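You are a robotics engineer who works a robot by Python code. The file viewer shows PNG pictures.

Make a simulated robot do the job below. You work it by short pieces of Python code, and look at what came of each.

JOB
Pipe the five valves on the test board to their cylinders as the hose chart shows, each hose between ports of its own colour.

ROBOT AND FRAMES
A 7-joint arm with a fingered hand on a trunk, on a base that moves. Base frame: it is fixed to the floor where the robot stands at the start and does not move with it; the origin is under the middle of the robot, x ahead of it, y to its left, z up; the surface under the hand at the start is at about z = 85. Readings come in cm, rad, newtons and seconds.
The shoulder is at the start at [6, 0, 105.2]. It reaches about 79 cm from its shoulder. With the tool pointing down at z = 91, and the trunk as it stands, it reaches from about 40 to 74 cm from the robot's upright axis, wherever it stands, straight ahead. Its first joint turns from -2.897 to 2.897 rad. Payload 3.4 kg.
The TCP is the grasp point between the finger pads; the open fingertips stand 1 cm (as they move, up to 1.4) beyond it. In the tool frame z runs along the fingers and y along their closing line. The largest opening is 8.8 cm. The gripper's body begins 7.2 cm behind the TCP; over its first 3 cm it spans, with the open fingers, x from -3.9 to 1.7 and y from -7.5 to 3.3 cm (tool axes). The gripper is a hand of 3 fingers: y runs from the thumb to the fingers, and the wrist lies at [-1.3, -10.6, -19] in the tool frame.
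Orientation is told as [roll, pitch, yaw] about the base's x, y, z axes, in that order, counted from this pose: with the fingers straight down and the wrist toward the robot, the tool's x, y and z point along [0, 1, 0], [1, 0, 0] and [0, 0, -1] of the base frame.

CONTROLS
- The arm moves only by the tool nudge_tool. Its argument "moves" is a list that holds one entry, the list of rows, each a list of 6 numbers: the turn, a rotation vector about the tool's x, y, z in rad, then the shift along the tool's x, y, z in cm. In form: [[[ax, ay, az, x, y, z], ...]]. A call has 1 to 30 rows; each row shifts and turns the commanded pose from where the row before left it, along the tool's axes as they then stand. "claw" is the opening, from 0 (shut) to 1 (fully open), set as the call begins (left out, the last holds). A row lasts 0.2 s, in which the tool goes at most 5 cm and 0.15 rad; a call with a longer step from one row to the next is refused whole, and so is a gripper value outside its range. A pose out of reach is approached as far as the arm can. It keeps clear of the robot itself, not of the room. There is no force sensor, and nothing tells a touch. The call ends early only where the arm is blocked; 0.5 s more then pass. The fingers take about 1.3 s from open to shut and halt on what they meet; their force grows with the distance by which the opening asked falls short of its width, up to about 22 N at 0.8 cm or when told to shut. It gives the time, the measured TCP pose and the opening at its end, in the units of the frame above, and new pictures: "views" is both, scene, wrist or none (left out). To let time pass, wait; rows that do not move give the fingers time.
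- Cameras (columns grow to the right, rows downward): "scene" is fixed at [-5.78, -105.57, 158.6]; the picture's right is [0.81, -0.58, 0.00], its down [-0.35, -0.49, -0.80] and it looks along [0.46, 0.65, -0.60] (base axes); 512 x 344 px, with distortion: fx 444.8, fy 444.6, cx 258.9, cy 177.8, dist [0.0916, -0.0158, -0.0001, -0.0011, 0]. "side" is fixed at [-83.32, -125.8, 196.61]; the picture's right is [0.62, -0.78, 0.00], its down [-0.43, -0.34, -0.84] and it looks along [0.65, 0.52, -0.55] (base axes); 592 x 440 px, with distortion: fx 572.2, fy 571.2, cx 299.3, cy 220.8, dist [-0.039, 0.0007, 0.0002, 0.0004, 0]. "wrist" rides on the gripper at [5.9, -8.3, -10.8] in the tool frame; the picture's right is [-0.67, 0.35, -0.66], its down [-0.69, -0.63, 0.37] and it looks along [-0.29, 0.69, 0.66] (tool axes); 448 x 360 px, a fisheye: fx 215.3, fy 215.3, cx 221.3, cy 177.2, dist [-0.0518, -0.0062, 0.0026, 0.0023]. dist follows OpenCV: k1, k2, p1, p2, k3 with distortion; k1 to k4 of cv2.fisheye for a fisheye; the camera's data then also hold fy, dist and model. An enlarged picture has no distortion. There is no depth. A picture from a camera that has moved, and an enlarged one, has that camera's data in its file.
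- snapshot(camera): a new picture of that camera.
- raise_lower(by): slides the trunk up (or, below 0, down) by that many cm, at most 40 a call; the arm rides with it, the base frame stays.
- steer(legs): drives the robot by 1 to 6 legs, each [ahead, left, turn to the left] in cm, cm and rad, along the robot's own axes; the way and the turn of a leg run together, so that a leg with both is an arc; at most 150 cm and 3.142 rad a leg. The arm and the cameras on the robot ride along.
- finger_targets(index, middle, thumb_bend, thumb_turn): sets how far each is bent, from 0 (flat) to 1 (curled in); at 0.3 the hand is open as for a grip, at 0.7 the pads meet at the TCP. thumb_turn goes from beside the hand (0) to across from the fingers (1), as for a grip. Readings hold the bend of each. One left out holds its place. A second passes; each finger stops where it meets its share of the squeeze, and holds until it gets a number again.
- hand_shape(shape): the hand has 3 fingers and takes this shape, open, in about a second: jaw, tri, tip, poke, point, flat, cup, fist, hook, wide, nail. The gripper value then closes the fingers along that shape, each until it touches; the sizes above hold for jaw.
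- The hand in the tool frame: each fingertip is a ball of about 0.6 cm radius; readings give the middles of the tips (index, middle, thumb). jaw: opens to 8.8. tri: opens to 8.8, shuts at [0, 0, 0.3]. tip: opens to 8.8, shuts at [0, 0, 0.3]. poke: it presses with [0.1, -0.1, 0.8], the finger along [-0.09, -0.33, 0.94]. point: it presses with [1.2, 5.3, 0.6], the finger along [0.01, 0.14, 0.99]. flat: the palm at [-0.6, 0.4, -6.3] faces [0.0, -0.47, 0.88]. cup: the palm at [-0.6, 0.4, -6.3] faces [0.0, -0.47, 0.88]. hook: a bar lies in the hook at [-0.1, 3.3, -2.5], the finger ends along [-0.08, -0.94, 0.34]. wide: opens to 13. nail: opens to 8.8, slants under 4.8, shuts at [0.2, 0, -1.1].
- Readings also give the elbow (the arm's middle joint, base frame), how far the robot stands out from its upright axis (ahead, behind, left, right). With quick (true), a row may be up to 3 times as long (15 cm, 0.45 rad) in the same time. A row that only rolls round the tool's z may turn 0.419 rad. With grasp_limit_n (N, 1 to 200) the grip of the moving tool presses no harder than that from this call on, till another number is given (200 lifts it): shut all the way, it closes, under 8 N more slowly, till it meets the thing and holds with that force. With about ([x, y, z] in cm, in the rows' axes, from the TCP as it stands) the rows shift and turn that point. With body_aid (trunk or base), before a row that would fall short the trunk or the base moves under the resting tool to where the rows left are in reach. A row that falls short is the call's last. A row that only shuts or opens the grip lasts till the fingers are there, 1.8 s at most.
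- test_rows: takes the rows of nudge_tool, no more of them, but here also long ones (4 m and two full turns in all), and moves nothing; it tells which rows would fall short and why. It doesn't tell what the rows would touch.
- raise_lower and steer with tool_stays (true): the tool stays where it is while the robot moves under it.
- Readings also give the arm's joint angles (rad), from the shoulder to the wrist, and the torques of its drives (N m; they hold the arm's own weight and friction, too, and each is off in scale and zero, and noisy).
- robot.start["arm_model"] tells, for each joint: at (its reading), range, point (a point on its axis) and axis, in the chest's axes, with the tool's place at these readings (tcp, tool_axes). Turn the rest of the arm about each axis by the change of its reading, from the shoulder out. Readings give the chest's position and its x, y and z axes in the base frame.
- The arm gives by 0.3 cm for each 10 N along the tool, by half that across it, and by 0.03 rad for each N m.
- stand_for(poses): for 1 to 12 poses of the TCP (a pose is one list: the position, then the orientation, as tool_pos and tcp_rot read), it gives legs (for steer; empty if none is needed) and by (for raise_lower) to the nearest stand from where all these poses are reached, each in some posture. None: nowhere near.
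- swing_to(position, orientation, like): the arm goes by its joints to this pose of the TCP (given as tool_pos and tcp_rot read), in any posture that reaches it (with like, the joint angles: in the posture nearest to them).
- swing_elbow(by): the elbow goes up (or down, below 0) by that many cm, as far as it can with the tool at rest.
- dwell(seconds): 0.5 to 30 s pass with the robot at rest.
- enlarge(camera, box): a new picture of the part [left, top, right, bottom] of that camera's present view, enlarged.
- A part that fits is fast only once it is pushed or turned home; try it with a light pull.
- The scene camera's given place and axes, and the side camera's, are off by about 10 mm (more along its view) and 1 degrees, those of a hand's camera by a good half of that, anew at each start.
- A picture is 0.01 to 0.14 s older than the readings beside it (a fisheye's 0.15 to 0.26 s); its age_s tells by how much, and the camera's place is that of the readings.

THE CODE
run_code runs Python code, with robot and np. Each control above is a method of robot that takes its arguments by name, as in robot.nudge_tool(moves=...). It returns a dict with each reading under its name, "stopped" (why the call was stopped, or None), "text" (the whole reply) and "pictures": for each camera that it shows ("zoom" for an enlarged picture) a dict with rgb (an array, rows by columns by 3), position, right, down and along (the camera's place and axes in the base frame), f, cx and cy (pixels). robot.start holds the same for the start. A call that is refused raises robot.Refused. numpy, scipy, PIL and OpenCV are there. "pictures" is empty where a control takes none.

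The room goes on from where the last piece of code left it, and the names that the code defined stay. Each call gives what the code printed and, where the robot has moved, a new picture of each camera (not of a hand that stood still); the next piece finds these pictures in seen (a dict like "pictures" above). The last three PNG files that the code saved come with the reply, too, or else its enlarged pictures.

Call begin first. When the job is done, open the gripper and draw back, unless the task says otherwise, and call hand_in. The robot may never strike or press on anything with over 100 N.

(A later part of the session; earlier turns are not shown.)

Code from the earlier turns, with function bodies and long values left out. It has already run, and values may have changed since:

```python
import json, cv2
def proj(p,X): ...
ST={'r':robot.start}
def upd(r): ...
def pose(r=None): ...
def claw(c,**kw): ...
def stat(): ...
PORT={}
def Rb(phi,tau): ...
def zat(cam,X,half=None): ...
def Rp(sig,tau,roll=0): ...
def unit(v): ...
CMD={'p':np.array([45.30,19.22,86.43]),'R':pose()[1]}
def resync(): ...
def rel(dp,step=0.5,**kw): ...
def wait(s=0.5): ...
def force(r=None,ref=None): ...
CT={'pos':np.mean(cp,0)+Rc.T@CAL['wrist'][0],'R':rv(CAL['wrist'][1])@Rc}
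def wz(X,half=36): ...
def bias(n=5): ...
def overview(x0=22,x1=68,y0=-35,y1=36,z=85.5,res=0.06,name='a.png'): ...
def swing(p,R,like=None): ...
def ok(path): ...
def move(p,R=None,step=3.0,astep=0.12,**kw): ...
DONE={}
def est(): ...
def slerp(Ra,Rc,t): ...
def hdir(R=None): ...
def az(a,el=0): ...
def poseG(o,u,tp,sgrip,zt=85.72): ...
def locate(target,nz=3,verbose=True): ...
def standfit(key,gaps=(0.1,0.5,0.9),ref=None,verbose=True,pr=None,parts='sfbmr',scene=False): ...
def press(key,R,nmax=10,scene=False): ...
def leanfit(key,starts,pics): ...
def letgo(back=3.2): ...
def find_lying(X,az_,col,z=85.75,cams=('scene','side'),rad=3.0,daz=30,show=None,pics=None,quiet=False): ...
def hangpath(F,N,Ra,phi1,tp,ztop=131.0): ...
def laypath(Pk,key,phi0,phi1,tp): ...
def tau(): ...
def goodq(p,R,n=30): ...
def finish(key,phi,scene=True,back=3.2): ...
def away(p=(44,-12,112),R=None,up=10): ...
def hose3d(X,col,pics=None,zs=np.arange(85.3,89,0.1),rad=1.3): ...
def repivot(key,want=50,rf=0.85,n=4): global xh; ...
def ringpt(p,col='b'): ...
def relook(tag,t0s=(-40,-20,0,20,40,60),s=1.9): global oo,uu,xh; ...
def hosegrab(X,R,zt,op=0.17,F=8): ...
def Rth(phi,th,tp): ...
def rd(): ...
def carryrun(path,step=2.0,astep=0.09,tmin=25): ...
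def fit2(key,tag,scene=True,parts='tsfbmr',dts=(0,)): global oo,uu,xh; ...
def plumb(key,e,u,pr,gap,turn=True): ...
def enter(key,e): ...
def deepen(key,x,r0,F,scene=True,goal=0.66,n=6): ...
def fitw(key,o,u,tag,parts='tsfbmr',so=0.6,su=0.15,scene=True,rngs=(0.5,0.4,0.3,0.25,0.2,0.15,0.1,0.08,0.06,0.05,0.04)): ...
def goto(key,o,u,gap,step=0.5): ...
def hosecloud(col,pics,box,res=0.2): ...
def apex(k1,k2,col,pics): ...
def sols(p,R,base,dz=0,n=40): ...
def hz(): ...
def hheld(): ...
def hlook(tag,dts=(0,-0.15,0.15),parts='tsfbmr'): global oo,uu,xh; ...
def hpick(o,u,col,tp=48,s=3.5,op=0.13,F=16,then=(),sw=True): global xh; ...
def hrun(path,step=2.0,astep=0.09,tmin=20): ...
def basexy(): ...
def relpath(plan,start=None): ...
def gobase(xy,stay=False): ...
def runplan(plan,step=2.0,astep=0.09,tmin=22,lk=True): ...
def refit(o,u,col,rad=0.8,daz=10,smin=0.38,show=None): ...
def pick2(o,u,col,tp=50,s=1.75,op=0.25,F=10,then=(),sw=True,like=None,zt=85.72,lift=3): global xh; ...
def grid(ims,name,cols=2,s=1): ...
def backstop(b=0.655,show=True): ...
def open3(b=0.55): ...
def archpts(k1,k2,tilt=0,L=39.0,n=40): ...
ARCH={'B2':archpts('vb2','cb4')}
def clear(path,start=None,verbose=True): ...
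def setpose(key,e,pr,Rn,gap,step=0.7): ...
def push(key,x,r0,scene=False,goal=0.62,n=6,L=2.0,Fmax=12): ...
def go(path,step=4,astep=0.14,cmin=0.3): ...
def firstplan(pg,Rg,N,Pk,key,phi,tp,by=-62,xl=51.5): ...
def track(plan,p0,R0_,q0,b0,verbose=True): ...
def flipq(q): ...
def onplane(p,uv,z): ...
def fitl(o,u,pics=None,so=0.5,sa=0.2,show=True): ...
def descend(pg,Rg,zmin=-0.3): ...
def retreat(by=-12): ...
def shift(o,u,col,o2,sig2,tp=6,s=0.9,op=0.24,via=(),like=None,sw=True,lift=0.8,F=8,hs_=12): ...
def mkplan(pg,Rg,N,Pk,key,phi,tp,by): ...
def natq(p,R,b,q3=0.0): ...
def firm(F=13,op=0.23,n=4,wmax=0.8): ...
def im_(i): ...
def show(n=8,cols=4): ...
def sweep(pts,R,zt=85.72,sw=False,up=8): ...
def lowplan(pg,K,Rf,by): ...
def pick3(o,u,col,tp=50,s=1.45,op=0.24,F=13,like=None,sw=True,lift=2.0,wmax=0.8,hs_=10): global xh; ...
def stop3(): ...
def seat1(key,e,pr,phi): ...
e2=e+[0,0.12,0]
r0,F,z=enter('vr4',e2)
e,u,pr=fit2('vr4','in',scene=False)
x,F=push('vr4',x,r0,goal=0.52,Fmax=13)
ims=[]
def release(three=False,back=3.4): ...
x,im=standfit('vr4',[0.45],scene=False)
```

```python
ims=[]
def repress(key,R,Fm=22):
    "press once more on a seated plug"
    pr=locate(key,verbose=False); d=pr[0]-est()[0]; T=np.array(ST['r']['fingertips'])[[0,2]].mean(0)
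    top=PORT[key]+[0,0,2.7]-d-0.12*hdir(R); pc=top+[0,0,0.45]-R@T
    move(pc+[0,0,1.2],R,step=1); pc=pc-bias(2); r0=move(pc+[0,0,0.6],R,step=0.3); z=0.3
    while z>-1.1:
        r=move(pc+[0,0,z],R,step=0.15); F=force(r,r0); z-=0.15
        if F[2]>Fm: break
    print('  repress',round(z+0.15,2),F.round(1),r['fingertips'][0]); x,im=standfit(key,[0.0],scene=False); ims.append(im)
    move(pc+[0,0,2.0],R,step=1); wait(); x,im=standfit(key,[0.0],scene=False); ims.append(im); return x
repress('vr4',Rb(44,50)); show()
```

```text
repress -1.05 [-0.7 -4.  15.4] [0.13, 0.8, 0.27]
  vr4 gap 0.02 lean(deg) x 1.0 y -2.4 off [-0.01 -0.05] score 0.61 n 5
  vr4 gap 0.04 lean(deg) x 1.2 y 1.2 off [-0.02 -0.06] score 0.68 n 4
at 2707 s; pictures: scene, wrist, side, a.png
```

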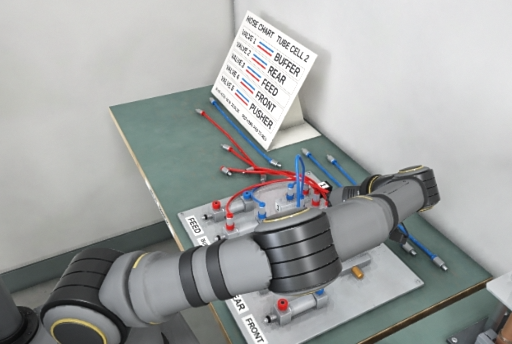

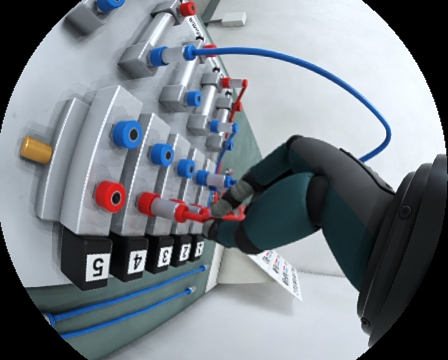

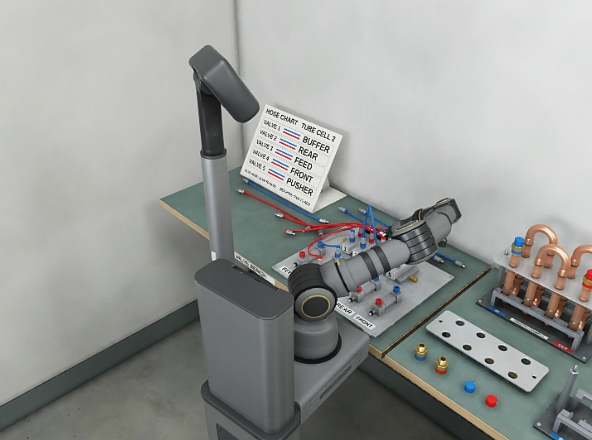

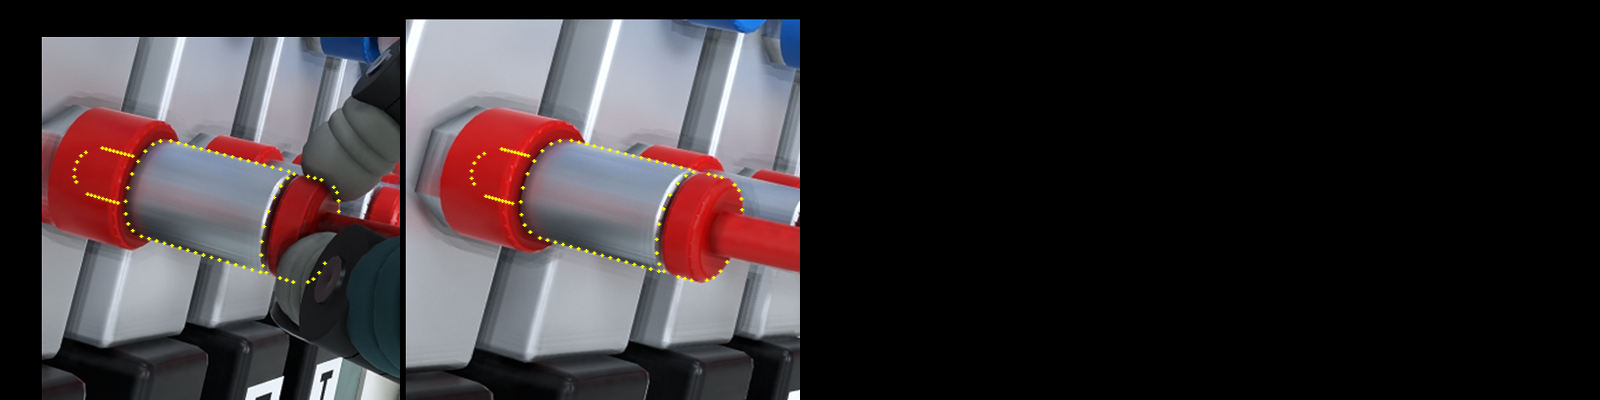

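```python
ims=[]
def unhook(back=3.5):
    claw(0.23); h=hdir(); move(CMD['p']-back*h+[0,0,0.5],step=1.2)
unhook()
def retreat(by=-12):
    p=CMD['p']
    plan=[(p+[1,-1.5,4],CMD['R']),(np.array([53.5,p[1]-1.5,104]),Rb(40,44)),(np.array([54,p[1]+3,113]),Rb(30,44)),(None,(-5,-48)),(np.array([50,-32,118]),Rb(10,48)),(None,(-3,by)),(np.array([44,-6,116]),Rb(-40,55))]
    return go(plan)
print(retreat())
overview(26,74,-42,24,res=0.055,name='a.png'); stat()
```

```text
base [-5.25, -47.51, -0.01] None
base [-2.82, -11.93, -0.008] None
True
t 2727.2 p [43.95, -5.84, 116.02] rot [-0.616, -0.001, 0.869] w 2.02 q [2.297, 0.335, 2.583, 2.124, -0.412, 0.464, -0.572] el [0.64, -17.44, 136.89] base [-2.83, -11.94, -0.008] tr [-58.8, 0.2]
at 2727 s; pictures: scene, wrist, side, a.png
```

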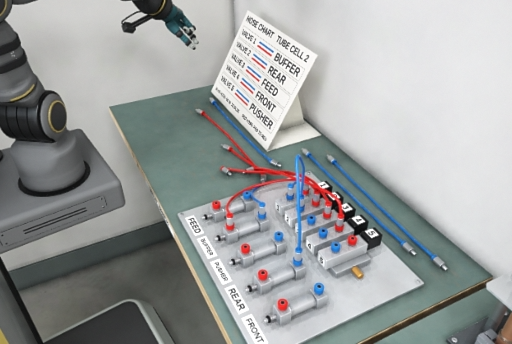

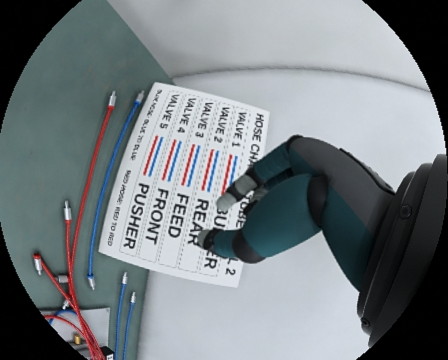

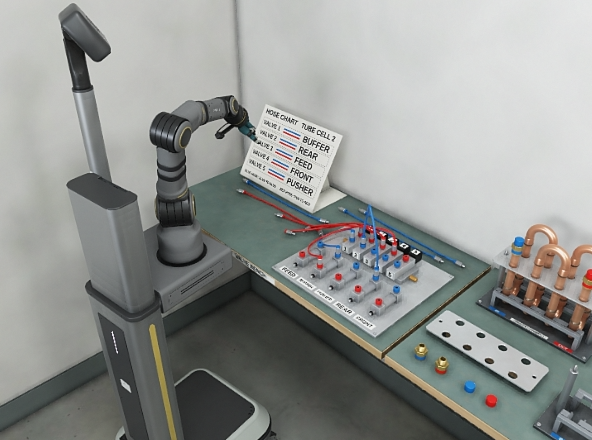

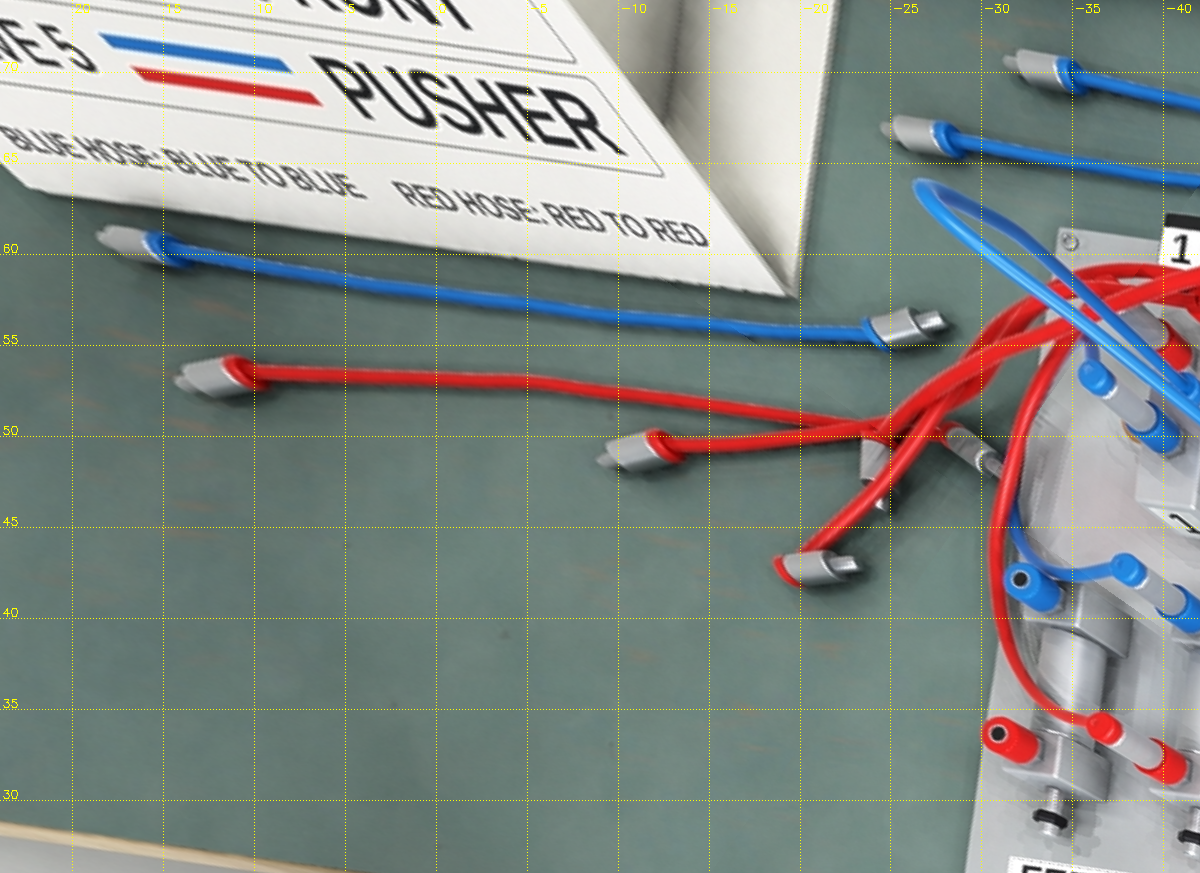

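```python
ims=[]
X=np.array([55.9,-25.6,85.75])
o,u=find_lying(X,-80,'b',rad=1.2,daz=20,pics=[zat('scene',X),zat('side',X)],show=ims)
ims+=[zat('scene',np.array([48,-24,87.]),18),wz(np.array([48,-24,87.]),26)]
gobase((-3,-20))
pg,Rg=poseG(o,u,174,1.0); qs=natq(pg+[0,0,12],Rg,basexy(),0.0); print(qs)
pd,Rd=poseG(np.array([37,-17.5,85.75]),az(-105),174,1.0)
for q_ in qs: track([(pg,Rg),(pg+[0,2,6],Rg),(pd+[0,0,6],Rd),(pd,Rd)],pg+[0,0,12],Rg,q_,basexy())
show()
```

```text
plug [ 56.01 -27.    85.75] az -75.3 scores 5.5 0.38
base [-3.41, -20.14, -0.013] None
[array([ 0.18,  0.53,  0.  ,  1.66,  0.53,  0.37, -0.92]), array([ 0.18,  0.53, -0.  ,  1.66, -2.61, -0.37,  2.22])]
0 e 0.000 [ 0.38  0.82  0.26  1.66  0.61  0.08 -1.16]
1 e 0.000 [ 0.2   0.64  0.08  1.7   0.62  0.2  -1.02]
2 e 0.000 [-1.06  0.22 -0.78  2.48  1.54 -0.26 -1.06]
3 e 0.000 [-0.76  0.46 -0.47  2.45  0.86 -0.32 -0.29]
0 e 0.000 [ 0.38  0.82  0.26  1.66 -2.53 -0.08  1.98]
1 e 0.000 [ 0.2   0.64  0.08  1.7  -2.53 -0.2   2.13]
2 e 0.000 [-1.07  0.22 -0.79  2.48 -1.6   0.25  2.08]
3 e 0.000 [-0.77  0.46 -0.47  2.45 -2.28  0.31  2.86]
at 2728 s; pictures: scene, wrist, side, a.png
```

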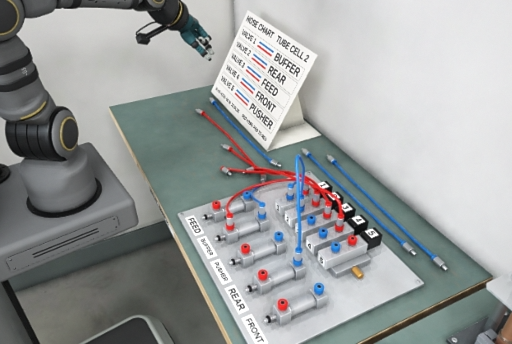

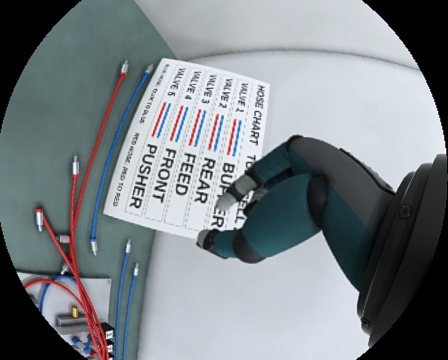

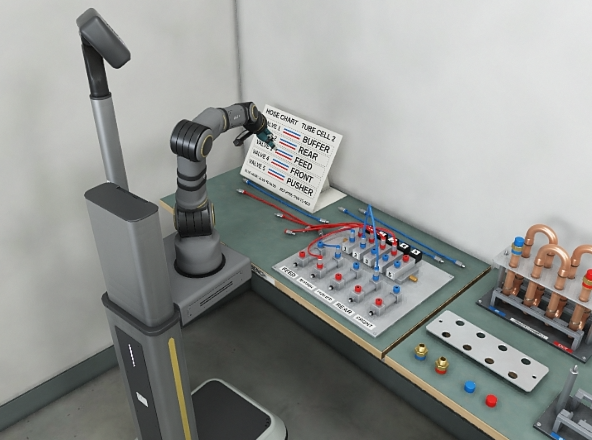

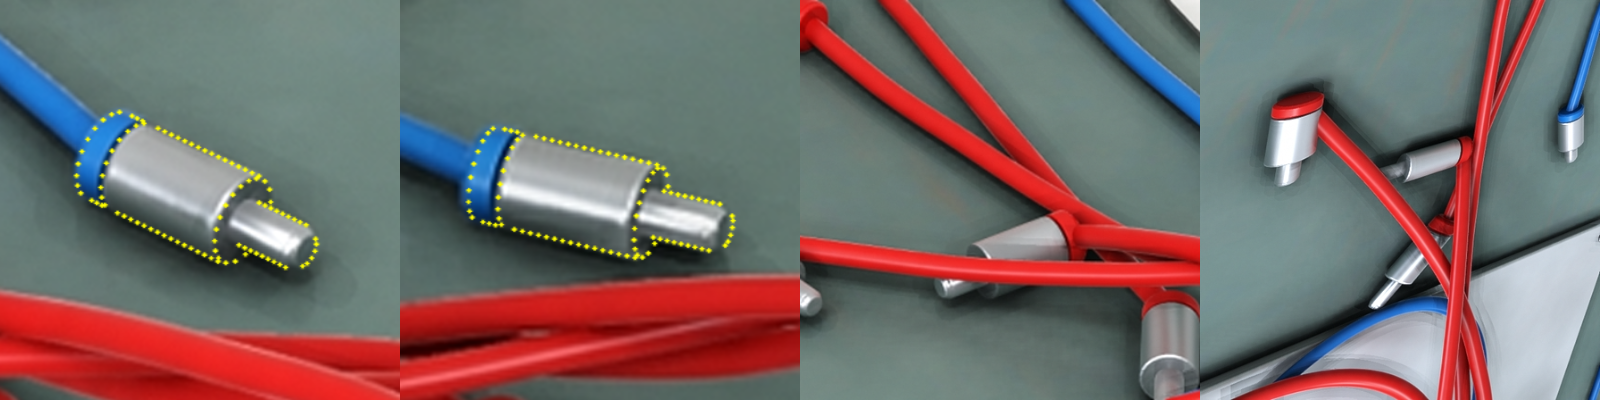

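```python
ims=[]
move([42,-14,116],step=4); gobase((-4,-32))
tp=160; pg,Rg=poseG(o,u,tp,1.0); qs=natq(pg+[0,0,12],Rg,basexy(),0.0); print(qs)
pd,Rd=poseG(np.array([37,-17.5,85.75]),az(-100),tp,1.0)
for q_ in qs: track([(pg,Rg),(pg+[0,2,6],Rg),(pd+[0,0,6],Rd),(pd,Rd)],pg+[0,0,12],Rg,q_,basexy())
```

```text
base [-3.75, -32.29, -0.009] None
[array([-0.21,  0.52, -0.  ,  1.7 , -0.81,  0.33,  0.52]), array([-0.21,  0.52,  0.  ,  1.7 ,  2.33, -0.33, -2.62])]
0 e 0.000 [-0.59  0.88 -0.47  1.68 -0.94 -0.01  0.95]
1 e 0.000 [-0.41  0.68 -0.2   1.69 -0.94  0.21  0.78]
2 e 0.000 [-1.19  0.46 -0.49  2.13 -0.91  0.64  1.57]
3 e 0.000 [-1.2   0.68 -0.5   2.1  -0.97  0.5   1.74]
0 e 0.000 [-0.59  0.88 -0.47  1.68  2.2   0.01 -2.19]
1 e 0.000 [-0.42  0.68 -0.2   1.69  2.2  -0.21 -2.36]
2 e 0.000 [-1.19  0.46 -0.49  2.13  2.23 -0.64 -1.57]
3 e 0.000 [-1.2   0.68 -0.5   2.1   2.18 -0.5  -1.4 ]
at 2730 s; pictures: scene, wrist, side
```

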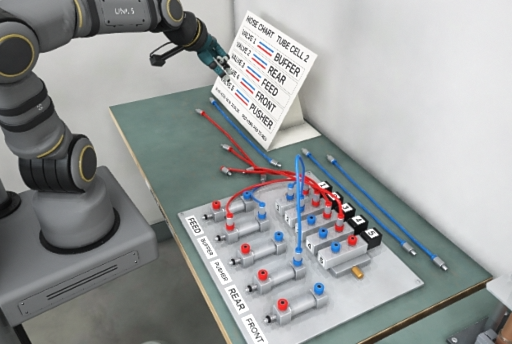

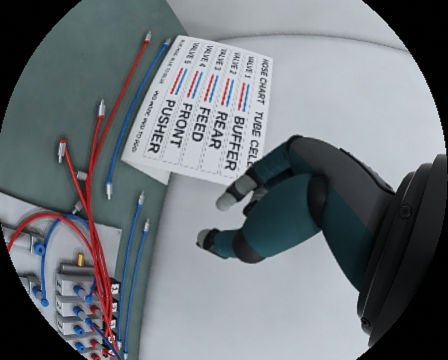

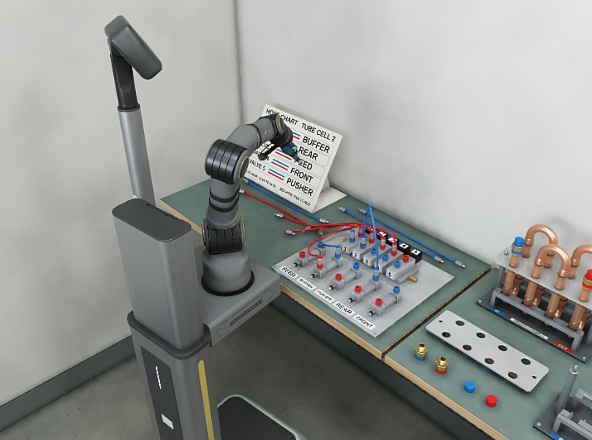

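```python
ims=[]
gobase((-11,-30))
pa=np.array([44,-22,110.]); q_=[a for a in natq(pa,Rg,basexy(),0.0) if a[5]>0][0]
w,m,_=track([(pg+[0,0,8],Rg),(pg,Rg),(pg+[0,2,6],Rg),(pd+[0,0,6],Rd),(pd,Rd)],pa,Rg,q_,basexy())
swing(pa,Rg,like=q_)
res=shift(o,u,'b',(37,-17.5),-100,tp=tp,s=1.0,sw=False,via=[(55.5,-26,-78,4),(50,-22,-90,7),(41,-18,-100,5)]); print(res)
stat(); show()
```

```text
base [-10.97, -29.71, -0.011] None
0 e 0.000 [-0.15  0.84 -0.03  1.3  -0.55  0.35  0.21]
1 e 0.000 [-0.23  1.03 -0.15  1.27 -0.57  0.2   0.34]
2 e 0.000 [-0.23  0.9  -0.08  1.28 -0.56  0.33  0.29]
3 e 0.000 [-1.16  0.66 -0.69  1.92 -0.6   0.49  1.19]
4 e 0.000 [-1.15  0.86 -0.68  1.89 -0.58  0.37  1.3 ]
  refit [ 55.82 -26.84] az -75.5 sc 0.61
  touch [(-0.02, -1.8), (-0.1, -0.1)] tips [85.82 85.76]
  w 1.02
  refit [ 37.11 -17.7 ] az -98.2 sc 0.56
(array([ 37.11, -17.7 ,  85.75]), array([-0.14, -0.99,  0.  ]))
t 2758.9 p [37.1, -16.5, 94.16] rot [-0.351, -0.003, -0.171] w 2.13 q [-1.154, 0.578, -0.681, 1.932, -0.641, 0.541, 1.175] el [3.62, -15.75, 132.05] base [-10.96, -29.71, -0.011] tr [-58.8, 0.2]
at 2759 s; pictures: scene, wrist, side, a.png
```

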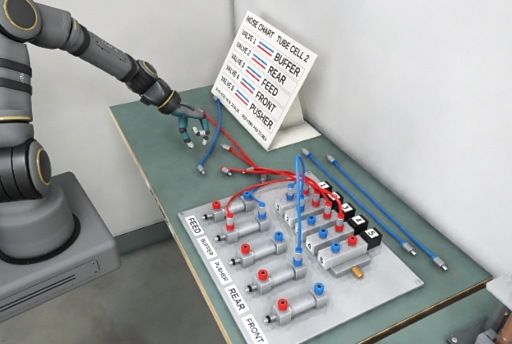

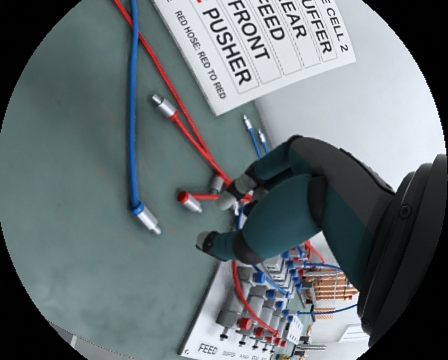

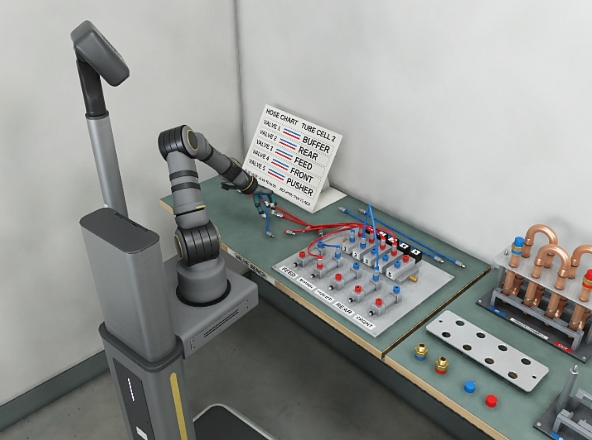

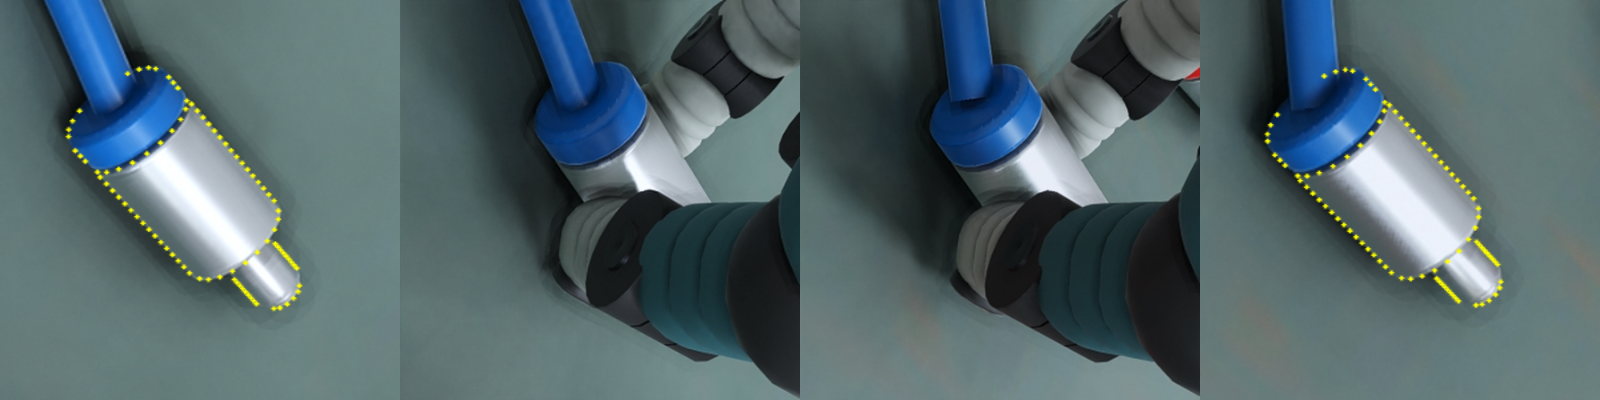

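```python
ims=[]
o,u=res
move([38,-16,110],step=4); gobase((-4,-12))
tp=48; pg,Rg=poseG(o,u,tp,1.45,85.70)
pa=np.array([36,-17,104.]); Ra=Rp(-98,25); qs=[a for a in natq(pa,Ra,basexy(),0.3) if a[5]>0 and a[6]<0]; print(qs)
track([(pg+[0,0,9],Rg),(pg,Rg)],pa,Ra,qs[0],basexy())
swing(pa,Ra,like=qs[0])
okp=pick3(o,u,'b',tp=tp,sw=False,lift=3)
K=PORT['vb3']; Rf=Rb(44,44)
if okp:
    Rg=CMD['R'].copy()
    plan=[(np.array([39,-17,92.]),slerp(Rg,Rf,0.3)),(None,(-3,-33)),(np.array([44,-17,97]),slerp(Rg,Rf,0.65)),(None,(-4,-42)),(np.array([50,-20,101]),Rf)]
    if ok(relpath(plan)): print(runplan(plan,tmin=38))
stat(); show()
```

```text
base [-3.93, -11.71, -0.012] None
[array([ 0.16,  0.57,  0.3 ,  1.49, -0.33,  1.85, -2.67])]
0 e 0.000 [-0.06  0.94  0.2   1.35 -0.5   1.84 -2.32]
1 e 0.000 [-0.08  1.18  0.18  1.24 -0.52  1.73 -2.28]
  refit [ 37.13 -17.72] az -98.6 sc 0.44
  touch [(0.06, 1.2), (-0.02, 3.7)] tips [85.67 85.74]
  close 0 w 0.61 [[0.05, 1.1, 0.37], [0.06, -1.02, 0.32]]
lift h,s [-0.32  1.77] tau,psi [50. -3.] sc 0.41 w 0.57 axis [-0.1  -0.99 -0.03]
w0 h,s [-0.21  1.75] tau,psi [50. -1.] sc 0.35 w 0.57 axis [-0.21 -0.84 -0.5 ]
base [-3.11, -33.46, -0.014] None
w1 h,s [-0.21  1.78] tau,psi [52.  1.] sc 0.34 w 0.65 axis [-0.24 -0.82 -0.52]
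w2 h,s [-0.25  1.71] tau,psi [49.  1.] sc 0.38 w 0.73 axis [-0.18 -0.44 -0.88]
base [-4.02, -41.8, -0.008] None
w3 h,s [-0.26  1.71] tau,psi [49.  1.] sc 0.37 w 0.73 axis [-0.17 -0.44 -0.88]
w4 h,s [-0.15  1.68] tau,psi [49.  1.] sc 0.53 w 0.73 axis [ 0.05  0.07 -1.  ]
True
t 2791.1 p [49.97, -20.14, 101.1] rot [-0.801, 0.003, 2.341] w 0.73 q [0.489, 0.869, 0.888, 1.506, 0.435, 0.895, -2.756] el [22.51, -49.67, 126.5] base [-4.02, -41.78, -0.008] tr [-58.8, 0.2]
at 2791 s; pictures: scene, wrist, side, a.png
```

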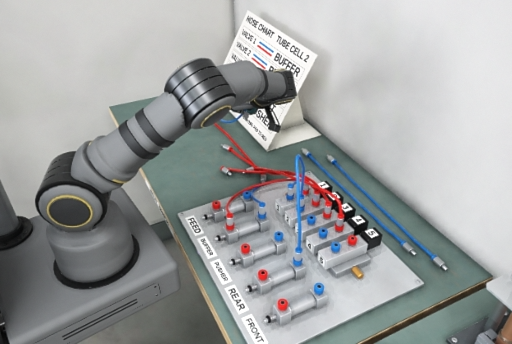

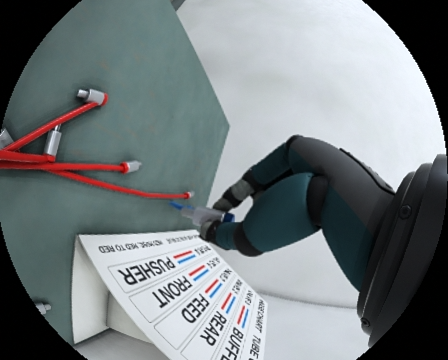

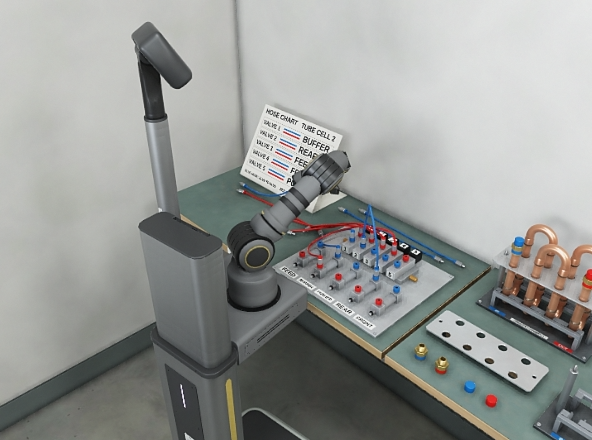

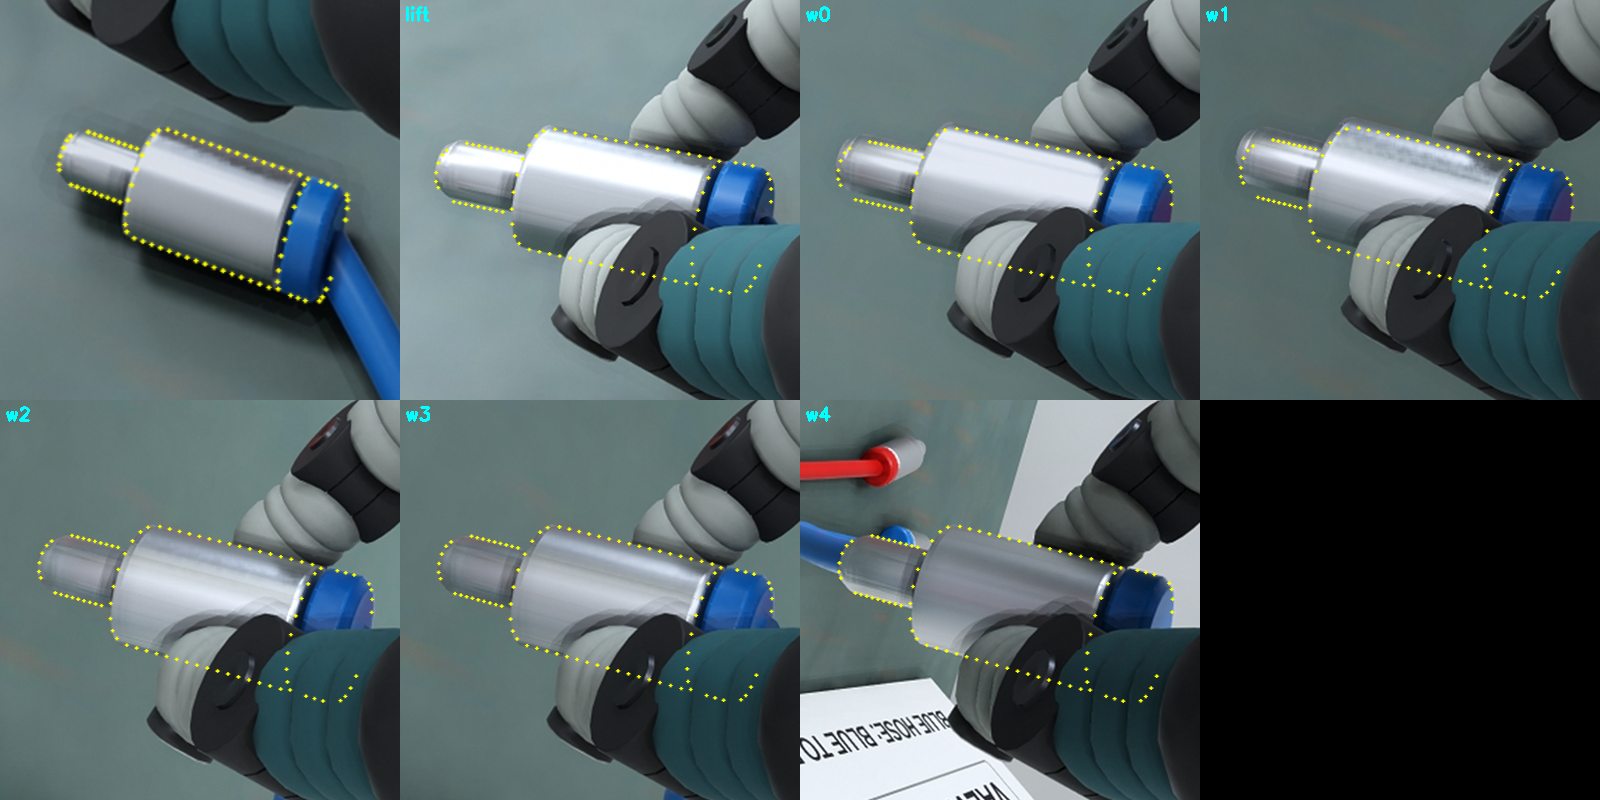

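```python
ims=[]
X=np.array([49,-54,97.]); a=zat('scene',X,36); b=zat('side',X,36)
def mark(p,pts,col=(255,255,0)):
    im=p['rgb'].copy()
    for x in pts:
        u=proj(p,np.array(x,float)); cv2.circle(im,(int(u[0]),int(u[1])),3,col,-1)
    return im
pts=[PORT['vr4']+[0,0,2.7+k] for k in (0,2,4,6)]+[[49.5,y,99] for y in (-55,-50,-45)]
grid([cv2.resize(mark(x,pts),(700,int(700*x['rgb'].shape[0]/x['rgb'].shape[1]))) for x in (a,b)],'a.png',2)
```

```text
at 2793 s; pictures: a.png
```

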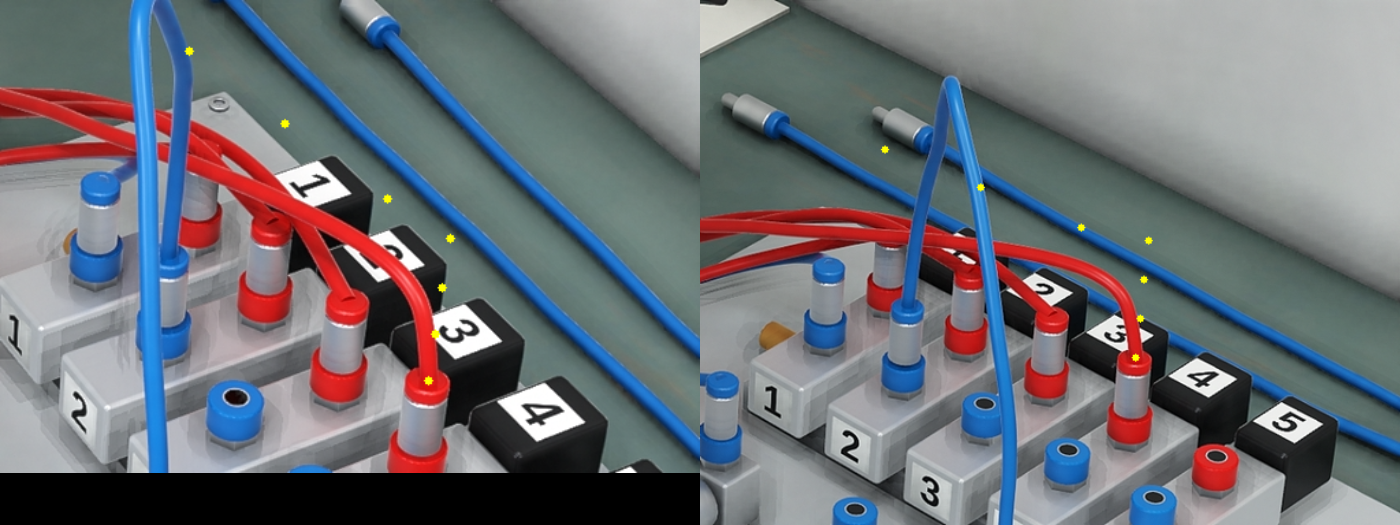

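```python
ims=[]
def poly(pts,step=0.7):
    pts=np.array(pts,float); out=[]
    for a,b in zip(pts[:-1],pts[1:]): n=max(1,int(np.linalg.norm(b-a)/step)); out+=[a+(b-a)*t for t in np.arange(n)/n]
    return np.array(out+[pts[-1]])
ARCH['R1']=poly([PORT['vr4']+[0,0,1],PORT['vr4']+[0,0,4.5],(48.3,-57.8,98.2),(48.2,-54,97.6),(48,-46,95.5),(48,-38,92)])
ARCH['R5']=poly([PORT['vr3']+[0,0,1],PORT['vr3']+[0,0,2.7],(50.5,-48,94.8)])
K=PORT['vb3']
for phi,t in [(44,44),(50,40),(50,48),(38,44),(56,40)]:
    Rf=Rb(phi,t)
    plan=[(None,(-5,-52)),(np.array([54.5,-40,102.5]),Rf),(None,(-8.3,-62)),(np.array([53,-57,102.6]),Rf),(np.array([47,-57.3,102.3]),Rf),(np.array([45.2,-55.8,100]),Rf),(K+[0,-0.6,5.3],Rf),(K+[0,0,2.3],Rf)]
    print(phi,t,track(plan,*pose(),ST['r']['joint angles'],basexy(),verbose=False)); clear(plan)
```

```text
44 44 (np.float64(0.00015452067810152453), np.float64(0.020000000000000018), array([ 0.77,  1.02,  0.85,  1.54,  0.32,  1.02, -2.98]))
clear [(1, 3.7, 'cam', 'B2'), (3, 2.4, 'knk', 'B2'), (4, 1.6, 'knk', 'B2'), (5, 0.8, 'body', 'B2'), (6, 0.8, 'body', 'B2'), (7, 1.4, 'thb', 'R1')]
50 40 (np.float64(0.0005245751091167023), np.float64(0.020000000000000018), array([ 0.83,  1.16,  0.98,  1.46,  0.14,  1.11, -2.98]))
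clear [(1, 4.3, 'cam', 'B2'), (3, 2.3, 'knk', 'B2'), (4, 2.0, 'knk', 'B2'), (5, 1.4, 'body', 'B2'), (6, 1.3, 'thb', 'R1'), (7, 1.1, 'thb', 'R1')]
50 48 (np.float64(0.006626552406984313), np.float64(0.03585025693694366), array([ 0.64,  1.01,  0.74,  1.4 ,  0.31,  1.18, -2.97]))
clear [(1, 4.9, 'cam', 'B2'), (3, 2.9, 'knk', 'B2'), (4, 1.8, 'knk', 'B2'), (5, 1.2, 'body', 'B2'), (6, 1.2, 'thb', 'R1'), (7, 0.9, 'thb', 'R1')]
38 44 (np.float64(0.00011756649568220946), np.float64(0.020000000000000018), array([ 0.81,  0.97,  0.86,  1.63,  0.39,  0.9 , -2.98]))
clear [(1, 2.7, 'cam', 'B2'), (3, 2.4, 'knk', 'B2'), (4, 1.3, 'knk', 'B2'), (5, 0.4, 'body', 'B2'), (6, 0.4, 'body', 'B2'), (7, 1.6, 'tips', 'R1')]
56 40 (np.float64(0.02198600196932711), np.float64(0.020000000000000018), array([ 0.78,  1.22,  1.  ,  1.34,  0.06,  1.23, -2.98]))
clear [(1, 5.2, 'cam', 'B2'), (3, 2.5, 'knk', 'B2'), (4, 2.3, 'tips', 'R1'), (5, 1.8, 'tips', 'R1'), (6, 0.9, 'thb', 'R1'), (7, 0.7, 'thb', 'R1')]
at 2793 s; pictures: none, as the robot has not moved
```

```python
ims=[]
upd(robot.swing_elbow(by=-3.5)); resync()
Rf=Rb(48,46)
plan=[(None,(-5,-52)),(np.array([54.5,-40,102.5]),Rf),(None,(-8.3,-62)),(np.array([53,-57,102.6]),Rf),(np.array([47,-57.3,102.3]),Rf),(np.array([45.6,-56.2,99.5]),Rf),(K+[0,-0.6,5.3],Rf)]
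track(plan,*pose(),ST['r']['joint angles'],basexy()); clear(plan)
if ok(relpath(plan)):
    good=runplan(plan,step=1.5,tmin=30); print(good)
    if good: wait(); e,u,pr=fit2('vb3','over',scene=False)
stat(); show()
```

```text
0 e 0.000 [ 0.29  1.09  1.07  1.3   0.06  0.77 -2.41]
1 e 0.000 [ 0.54  1.17  1.06  1.    0.03  1.32 -2.61]
2 e 0.000 [ 0.14  1.31  1.01  0.55 -0.01  1.37 -2.5 ]
3 e 0.000 [ 0.5   1.27  1.02  0.67  0.    1.56 -2.68]
4 e 0.000 [ 0.82  1.08  1.09  1.25  0.06  1.33 -2.72]
5 e 0.000 [ 0.86  1.09  1.08  1.37  0.05  1.23 -2.75]
6 e 0.000 [ 0.85  1.11  1.07  1.45  0.04  1.14 -2.77]
clear [(1, 4.5, 'cam', 'B2'), (3, 2.7, 'knk', 'B2'), (4, 1.8, 'knk', 'B2'), (5, 1.2, 'tips', 'R1'), (6, 1.1, 'tips', 'R1')]
base [-4.61, -52.29, -0.009] None
w0 h,s [-0.14  1.69] tau,psi [49.  1.] sc 0.53 w 0.73 axis [ 0.05  0.07 -1.  ]
w1 h,s [-0.17  1.69] tau,psi [49.  1.] sc 0.46 w 0.73 axis [ 0.02  0.05 -1.  ]
base [-8.32, -61.6, -0.016] None
w2 h,s [-0.15  1.7 ] tau,psi [49.  1.] sc 0.50 w 0.73 axis [ 0.02  0.05 -1.  ]
w3 h,s [-0.11  1.68] tau,psi [48.  1.] sc 0.47 w 0.74 axis [ 0.02  0.05 -1.  ]
w4 h,s [-0.17  1.68] tau,psi [48.  0.] sc 0.52 w 0.73 axis [ 0.03  0.03 -1.  ]
w5 h,s [-0.18  1.68] tau,psi [48. -0.] sc 0.49 w 0.73 axis [ 0.03  0.03 -1.  ]
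w6 h,s [-0.14  1.7 ] tau,psi [49.  2.] sc 0.43 w 0.74 axis [ 0.01  0.07 -1.  ]
True
  over h,s [-0.3   1.78] tau 48 sc 0.43 0.00 wrist tip [ 0.35 -0.31  2.51] both [ 0.35 -0.31  2.51] axis [ 0.    0.04 -1.  ] n 4
t 2810.7 p [44.77, -54.26, 97.35] rot [-0.77, -0.006, 2.407] w 0.74 q [0.841, 1.108, 1.056, 1.429, 0.056, 1.161, -2.777] el [15.53, -77.92, 121.88] base [-8.31, -61.59, -0.016] tr [-58.9, 0.1]
at 2811 s; pictures: scene, wrist, side, a.png
```

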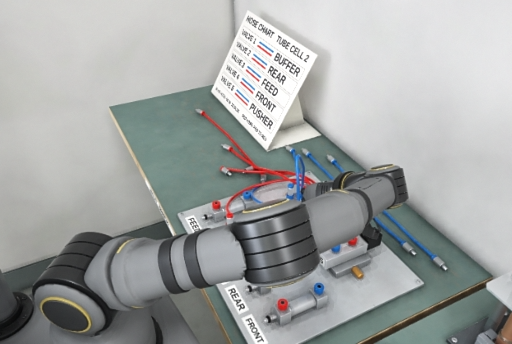

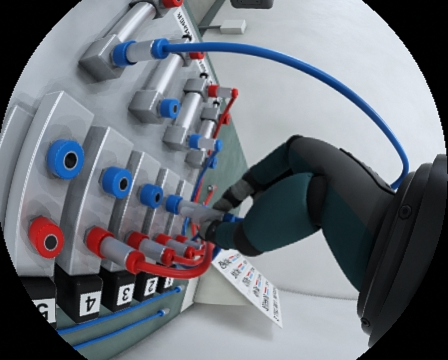

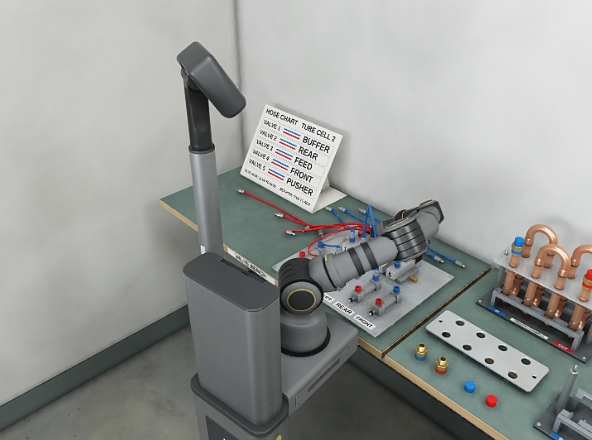

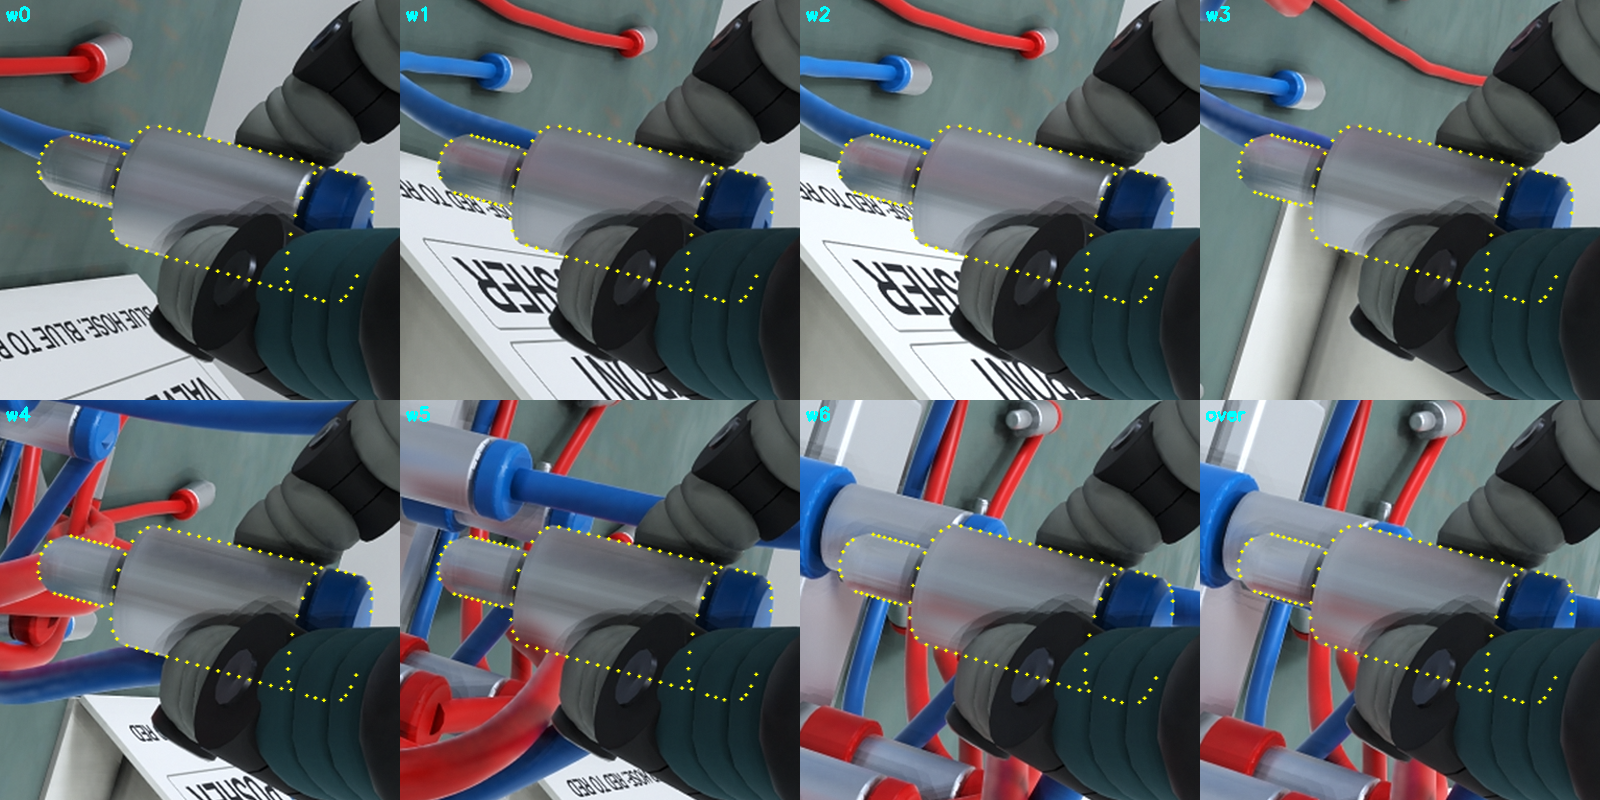

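```python
ims=[]
def seat1(key,e,pr,phi,bias_=0.08):
    t=float(np.clip(tau(),31,52)); setpose(key,e,pr,Rb(phi,t),0.8); e,u,pr=fit2(key,'b',scene=False)
    if np.linalg.norm(e[:2])>0.25 or abs(tau()-t)>4:
        t=float(np.clip(tau(),31,52)); setpose(key,e,pr,Rb(phi,t),0.7); e,u,pr=fit2(key,'c',scene=False)
    if np.linalg.norm(e[:2])>0.3 or tau()<26: print('not lined up'); return None
    v=unit(np.r_[(PORT[key]-pr[0]-pr[1]@CT['pos'])[:2],0])
    for k,b_ in enumerate((bias_*0.5,bias_+0.06,-0.12)):
        r0,F,z=enter(key,e+b_*v); x,im=standfit(key,[1.2+z+0.05],scene=False); ims.append(im)
        if x[0]<1.05 and standfit.s>0.3 and np.abs(x[3:]).max()<0.15: x,F=push(key,x,r0,goal=0.58); return x
        rel([0,0,0.25-z-0.1],step=0.2); wait(); e,u,pr=fit2(key,'re',scene=False)
    return None
x=seat1('vb3',e,pr,48); print(x); show()
```

```text
b h,s [-0.26  1.73] tau 48 sc 0.53 0.00 wrist tip [ 0.08 -0.09  0.86] both [ 0.08 -0.09  0.86] axis [-0.    0.01 -1.  ] n 4
  enter [(-0.05, 0.6), (-0.2, 0.4), (-0.35, 1.2), (-0.5, 3.2)]
  vb3 gap 0.95 lean(deg) x -2.2 y -2.8 off [-0.01 -0.02] score 0.47 n 4
  vb3 gap 0.89 lean(deg) x -3.0 y -3.2 off [-0.02 -0.01] score 0.47 n 4
   F [0.2 1.  5.2] 0.64 [ 0.96 -0.97]
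  vb3 gap 0.71 lean(deg) x -1.0 y -2.8 off [-0.01 -0.01] score 0.43 n 4
   F [-0.5  0.3  6.4] 0.63 [ 0.96 -0.97]
  vb3 gap 0.68 lean(deg) x -0.8 y -1.0 off [-0.01 -0.01] score 0.43 n 4
   F [-0.1 -1.3  9.4] 0.63 [ 0.96 -0.97]
  vb3 gap 0.62 lean(deg) x -0.7 y 0.8 off [-0.01  0.01] score 0.40 n 4
   F [ 1.  -1.3 12.6] 0.62 [ 1.03 -0.97]
[ 0.62 -0.01  0.01 -0.01  0.01]
at 2822 s; pictures: scene, wrist, side, a.png
```

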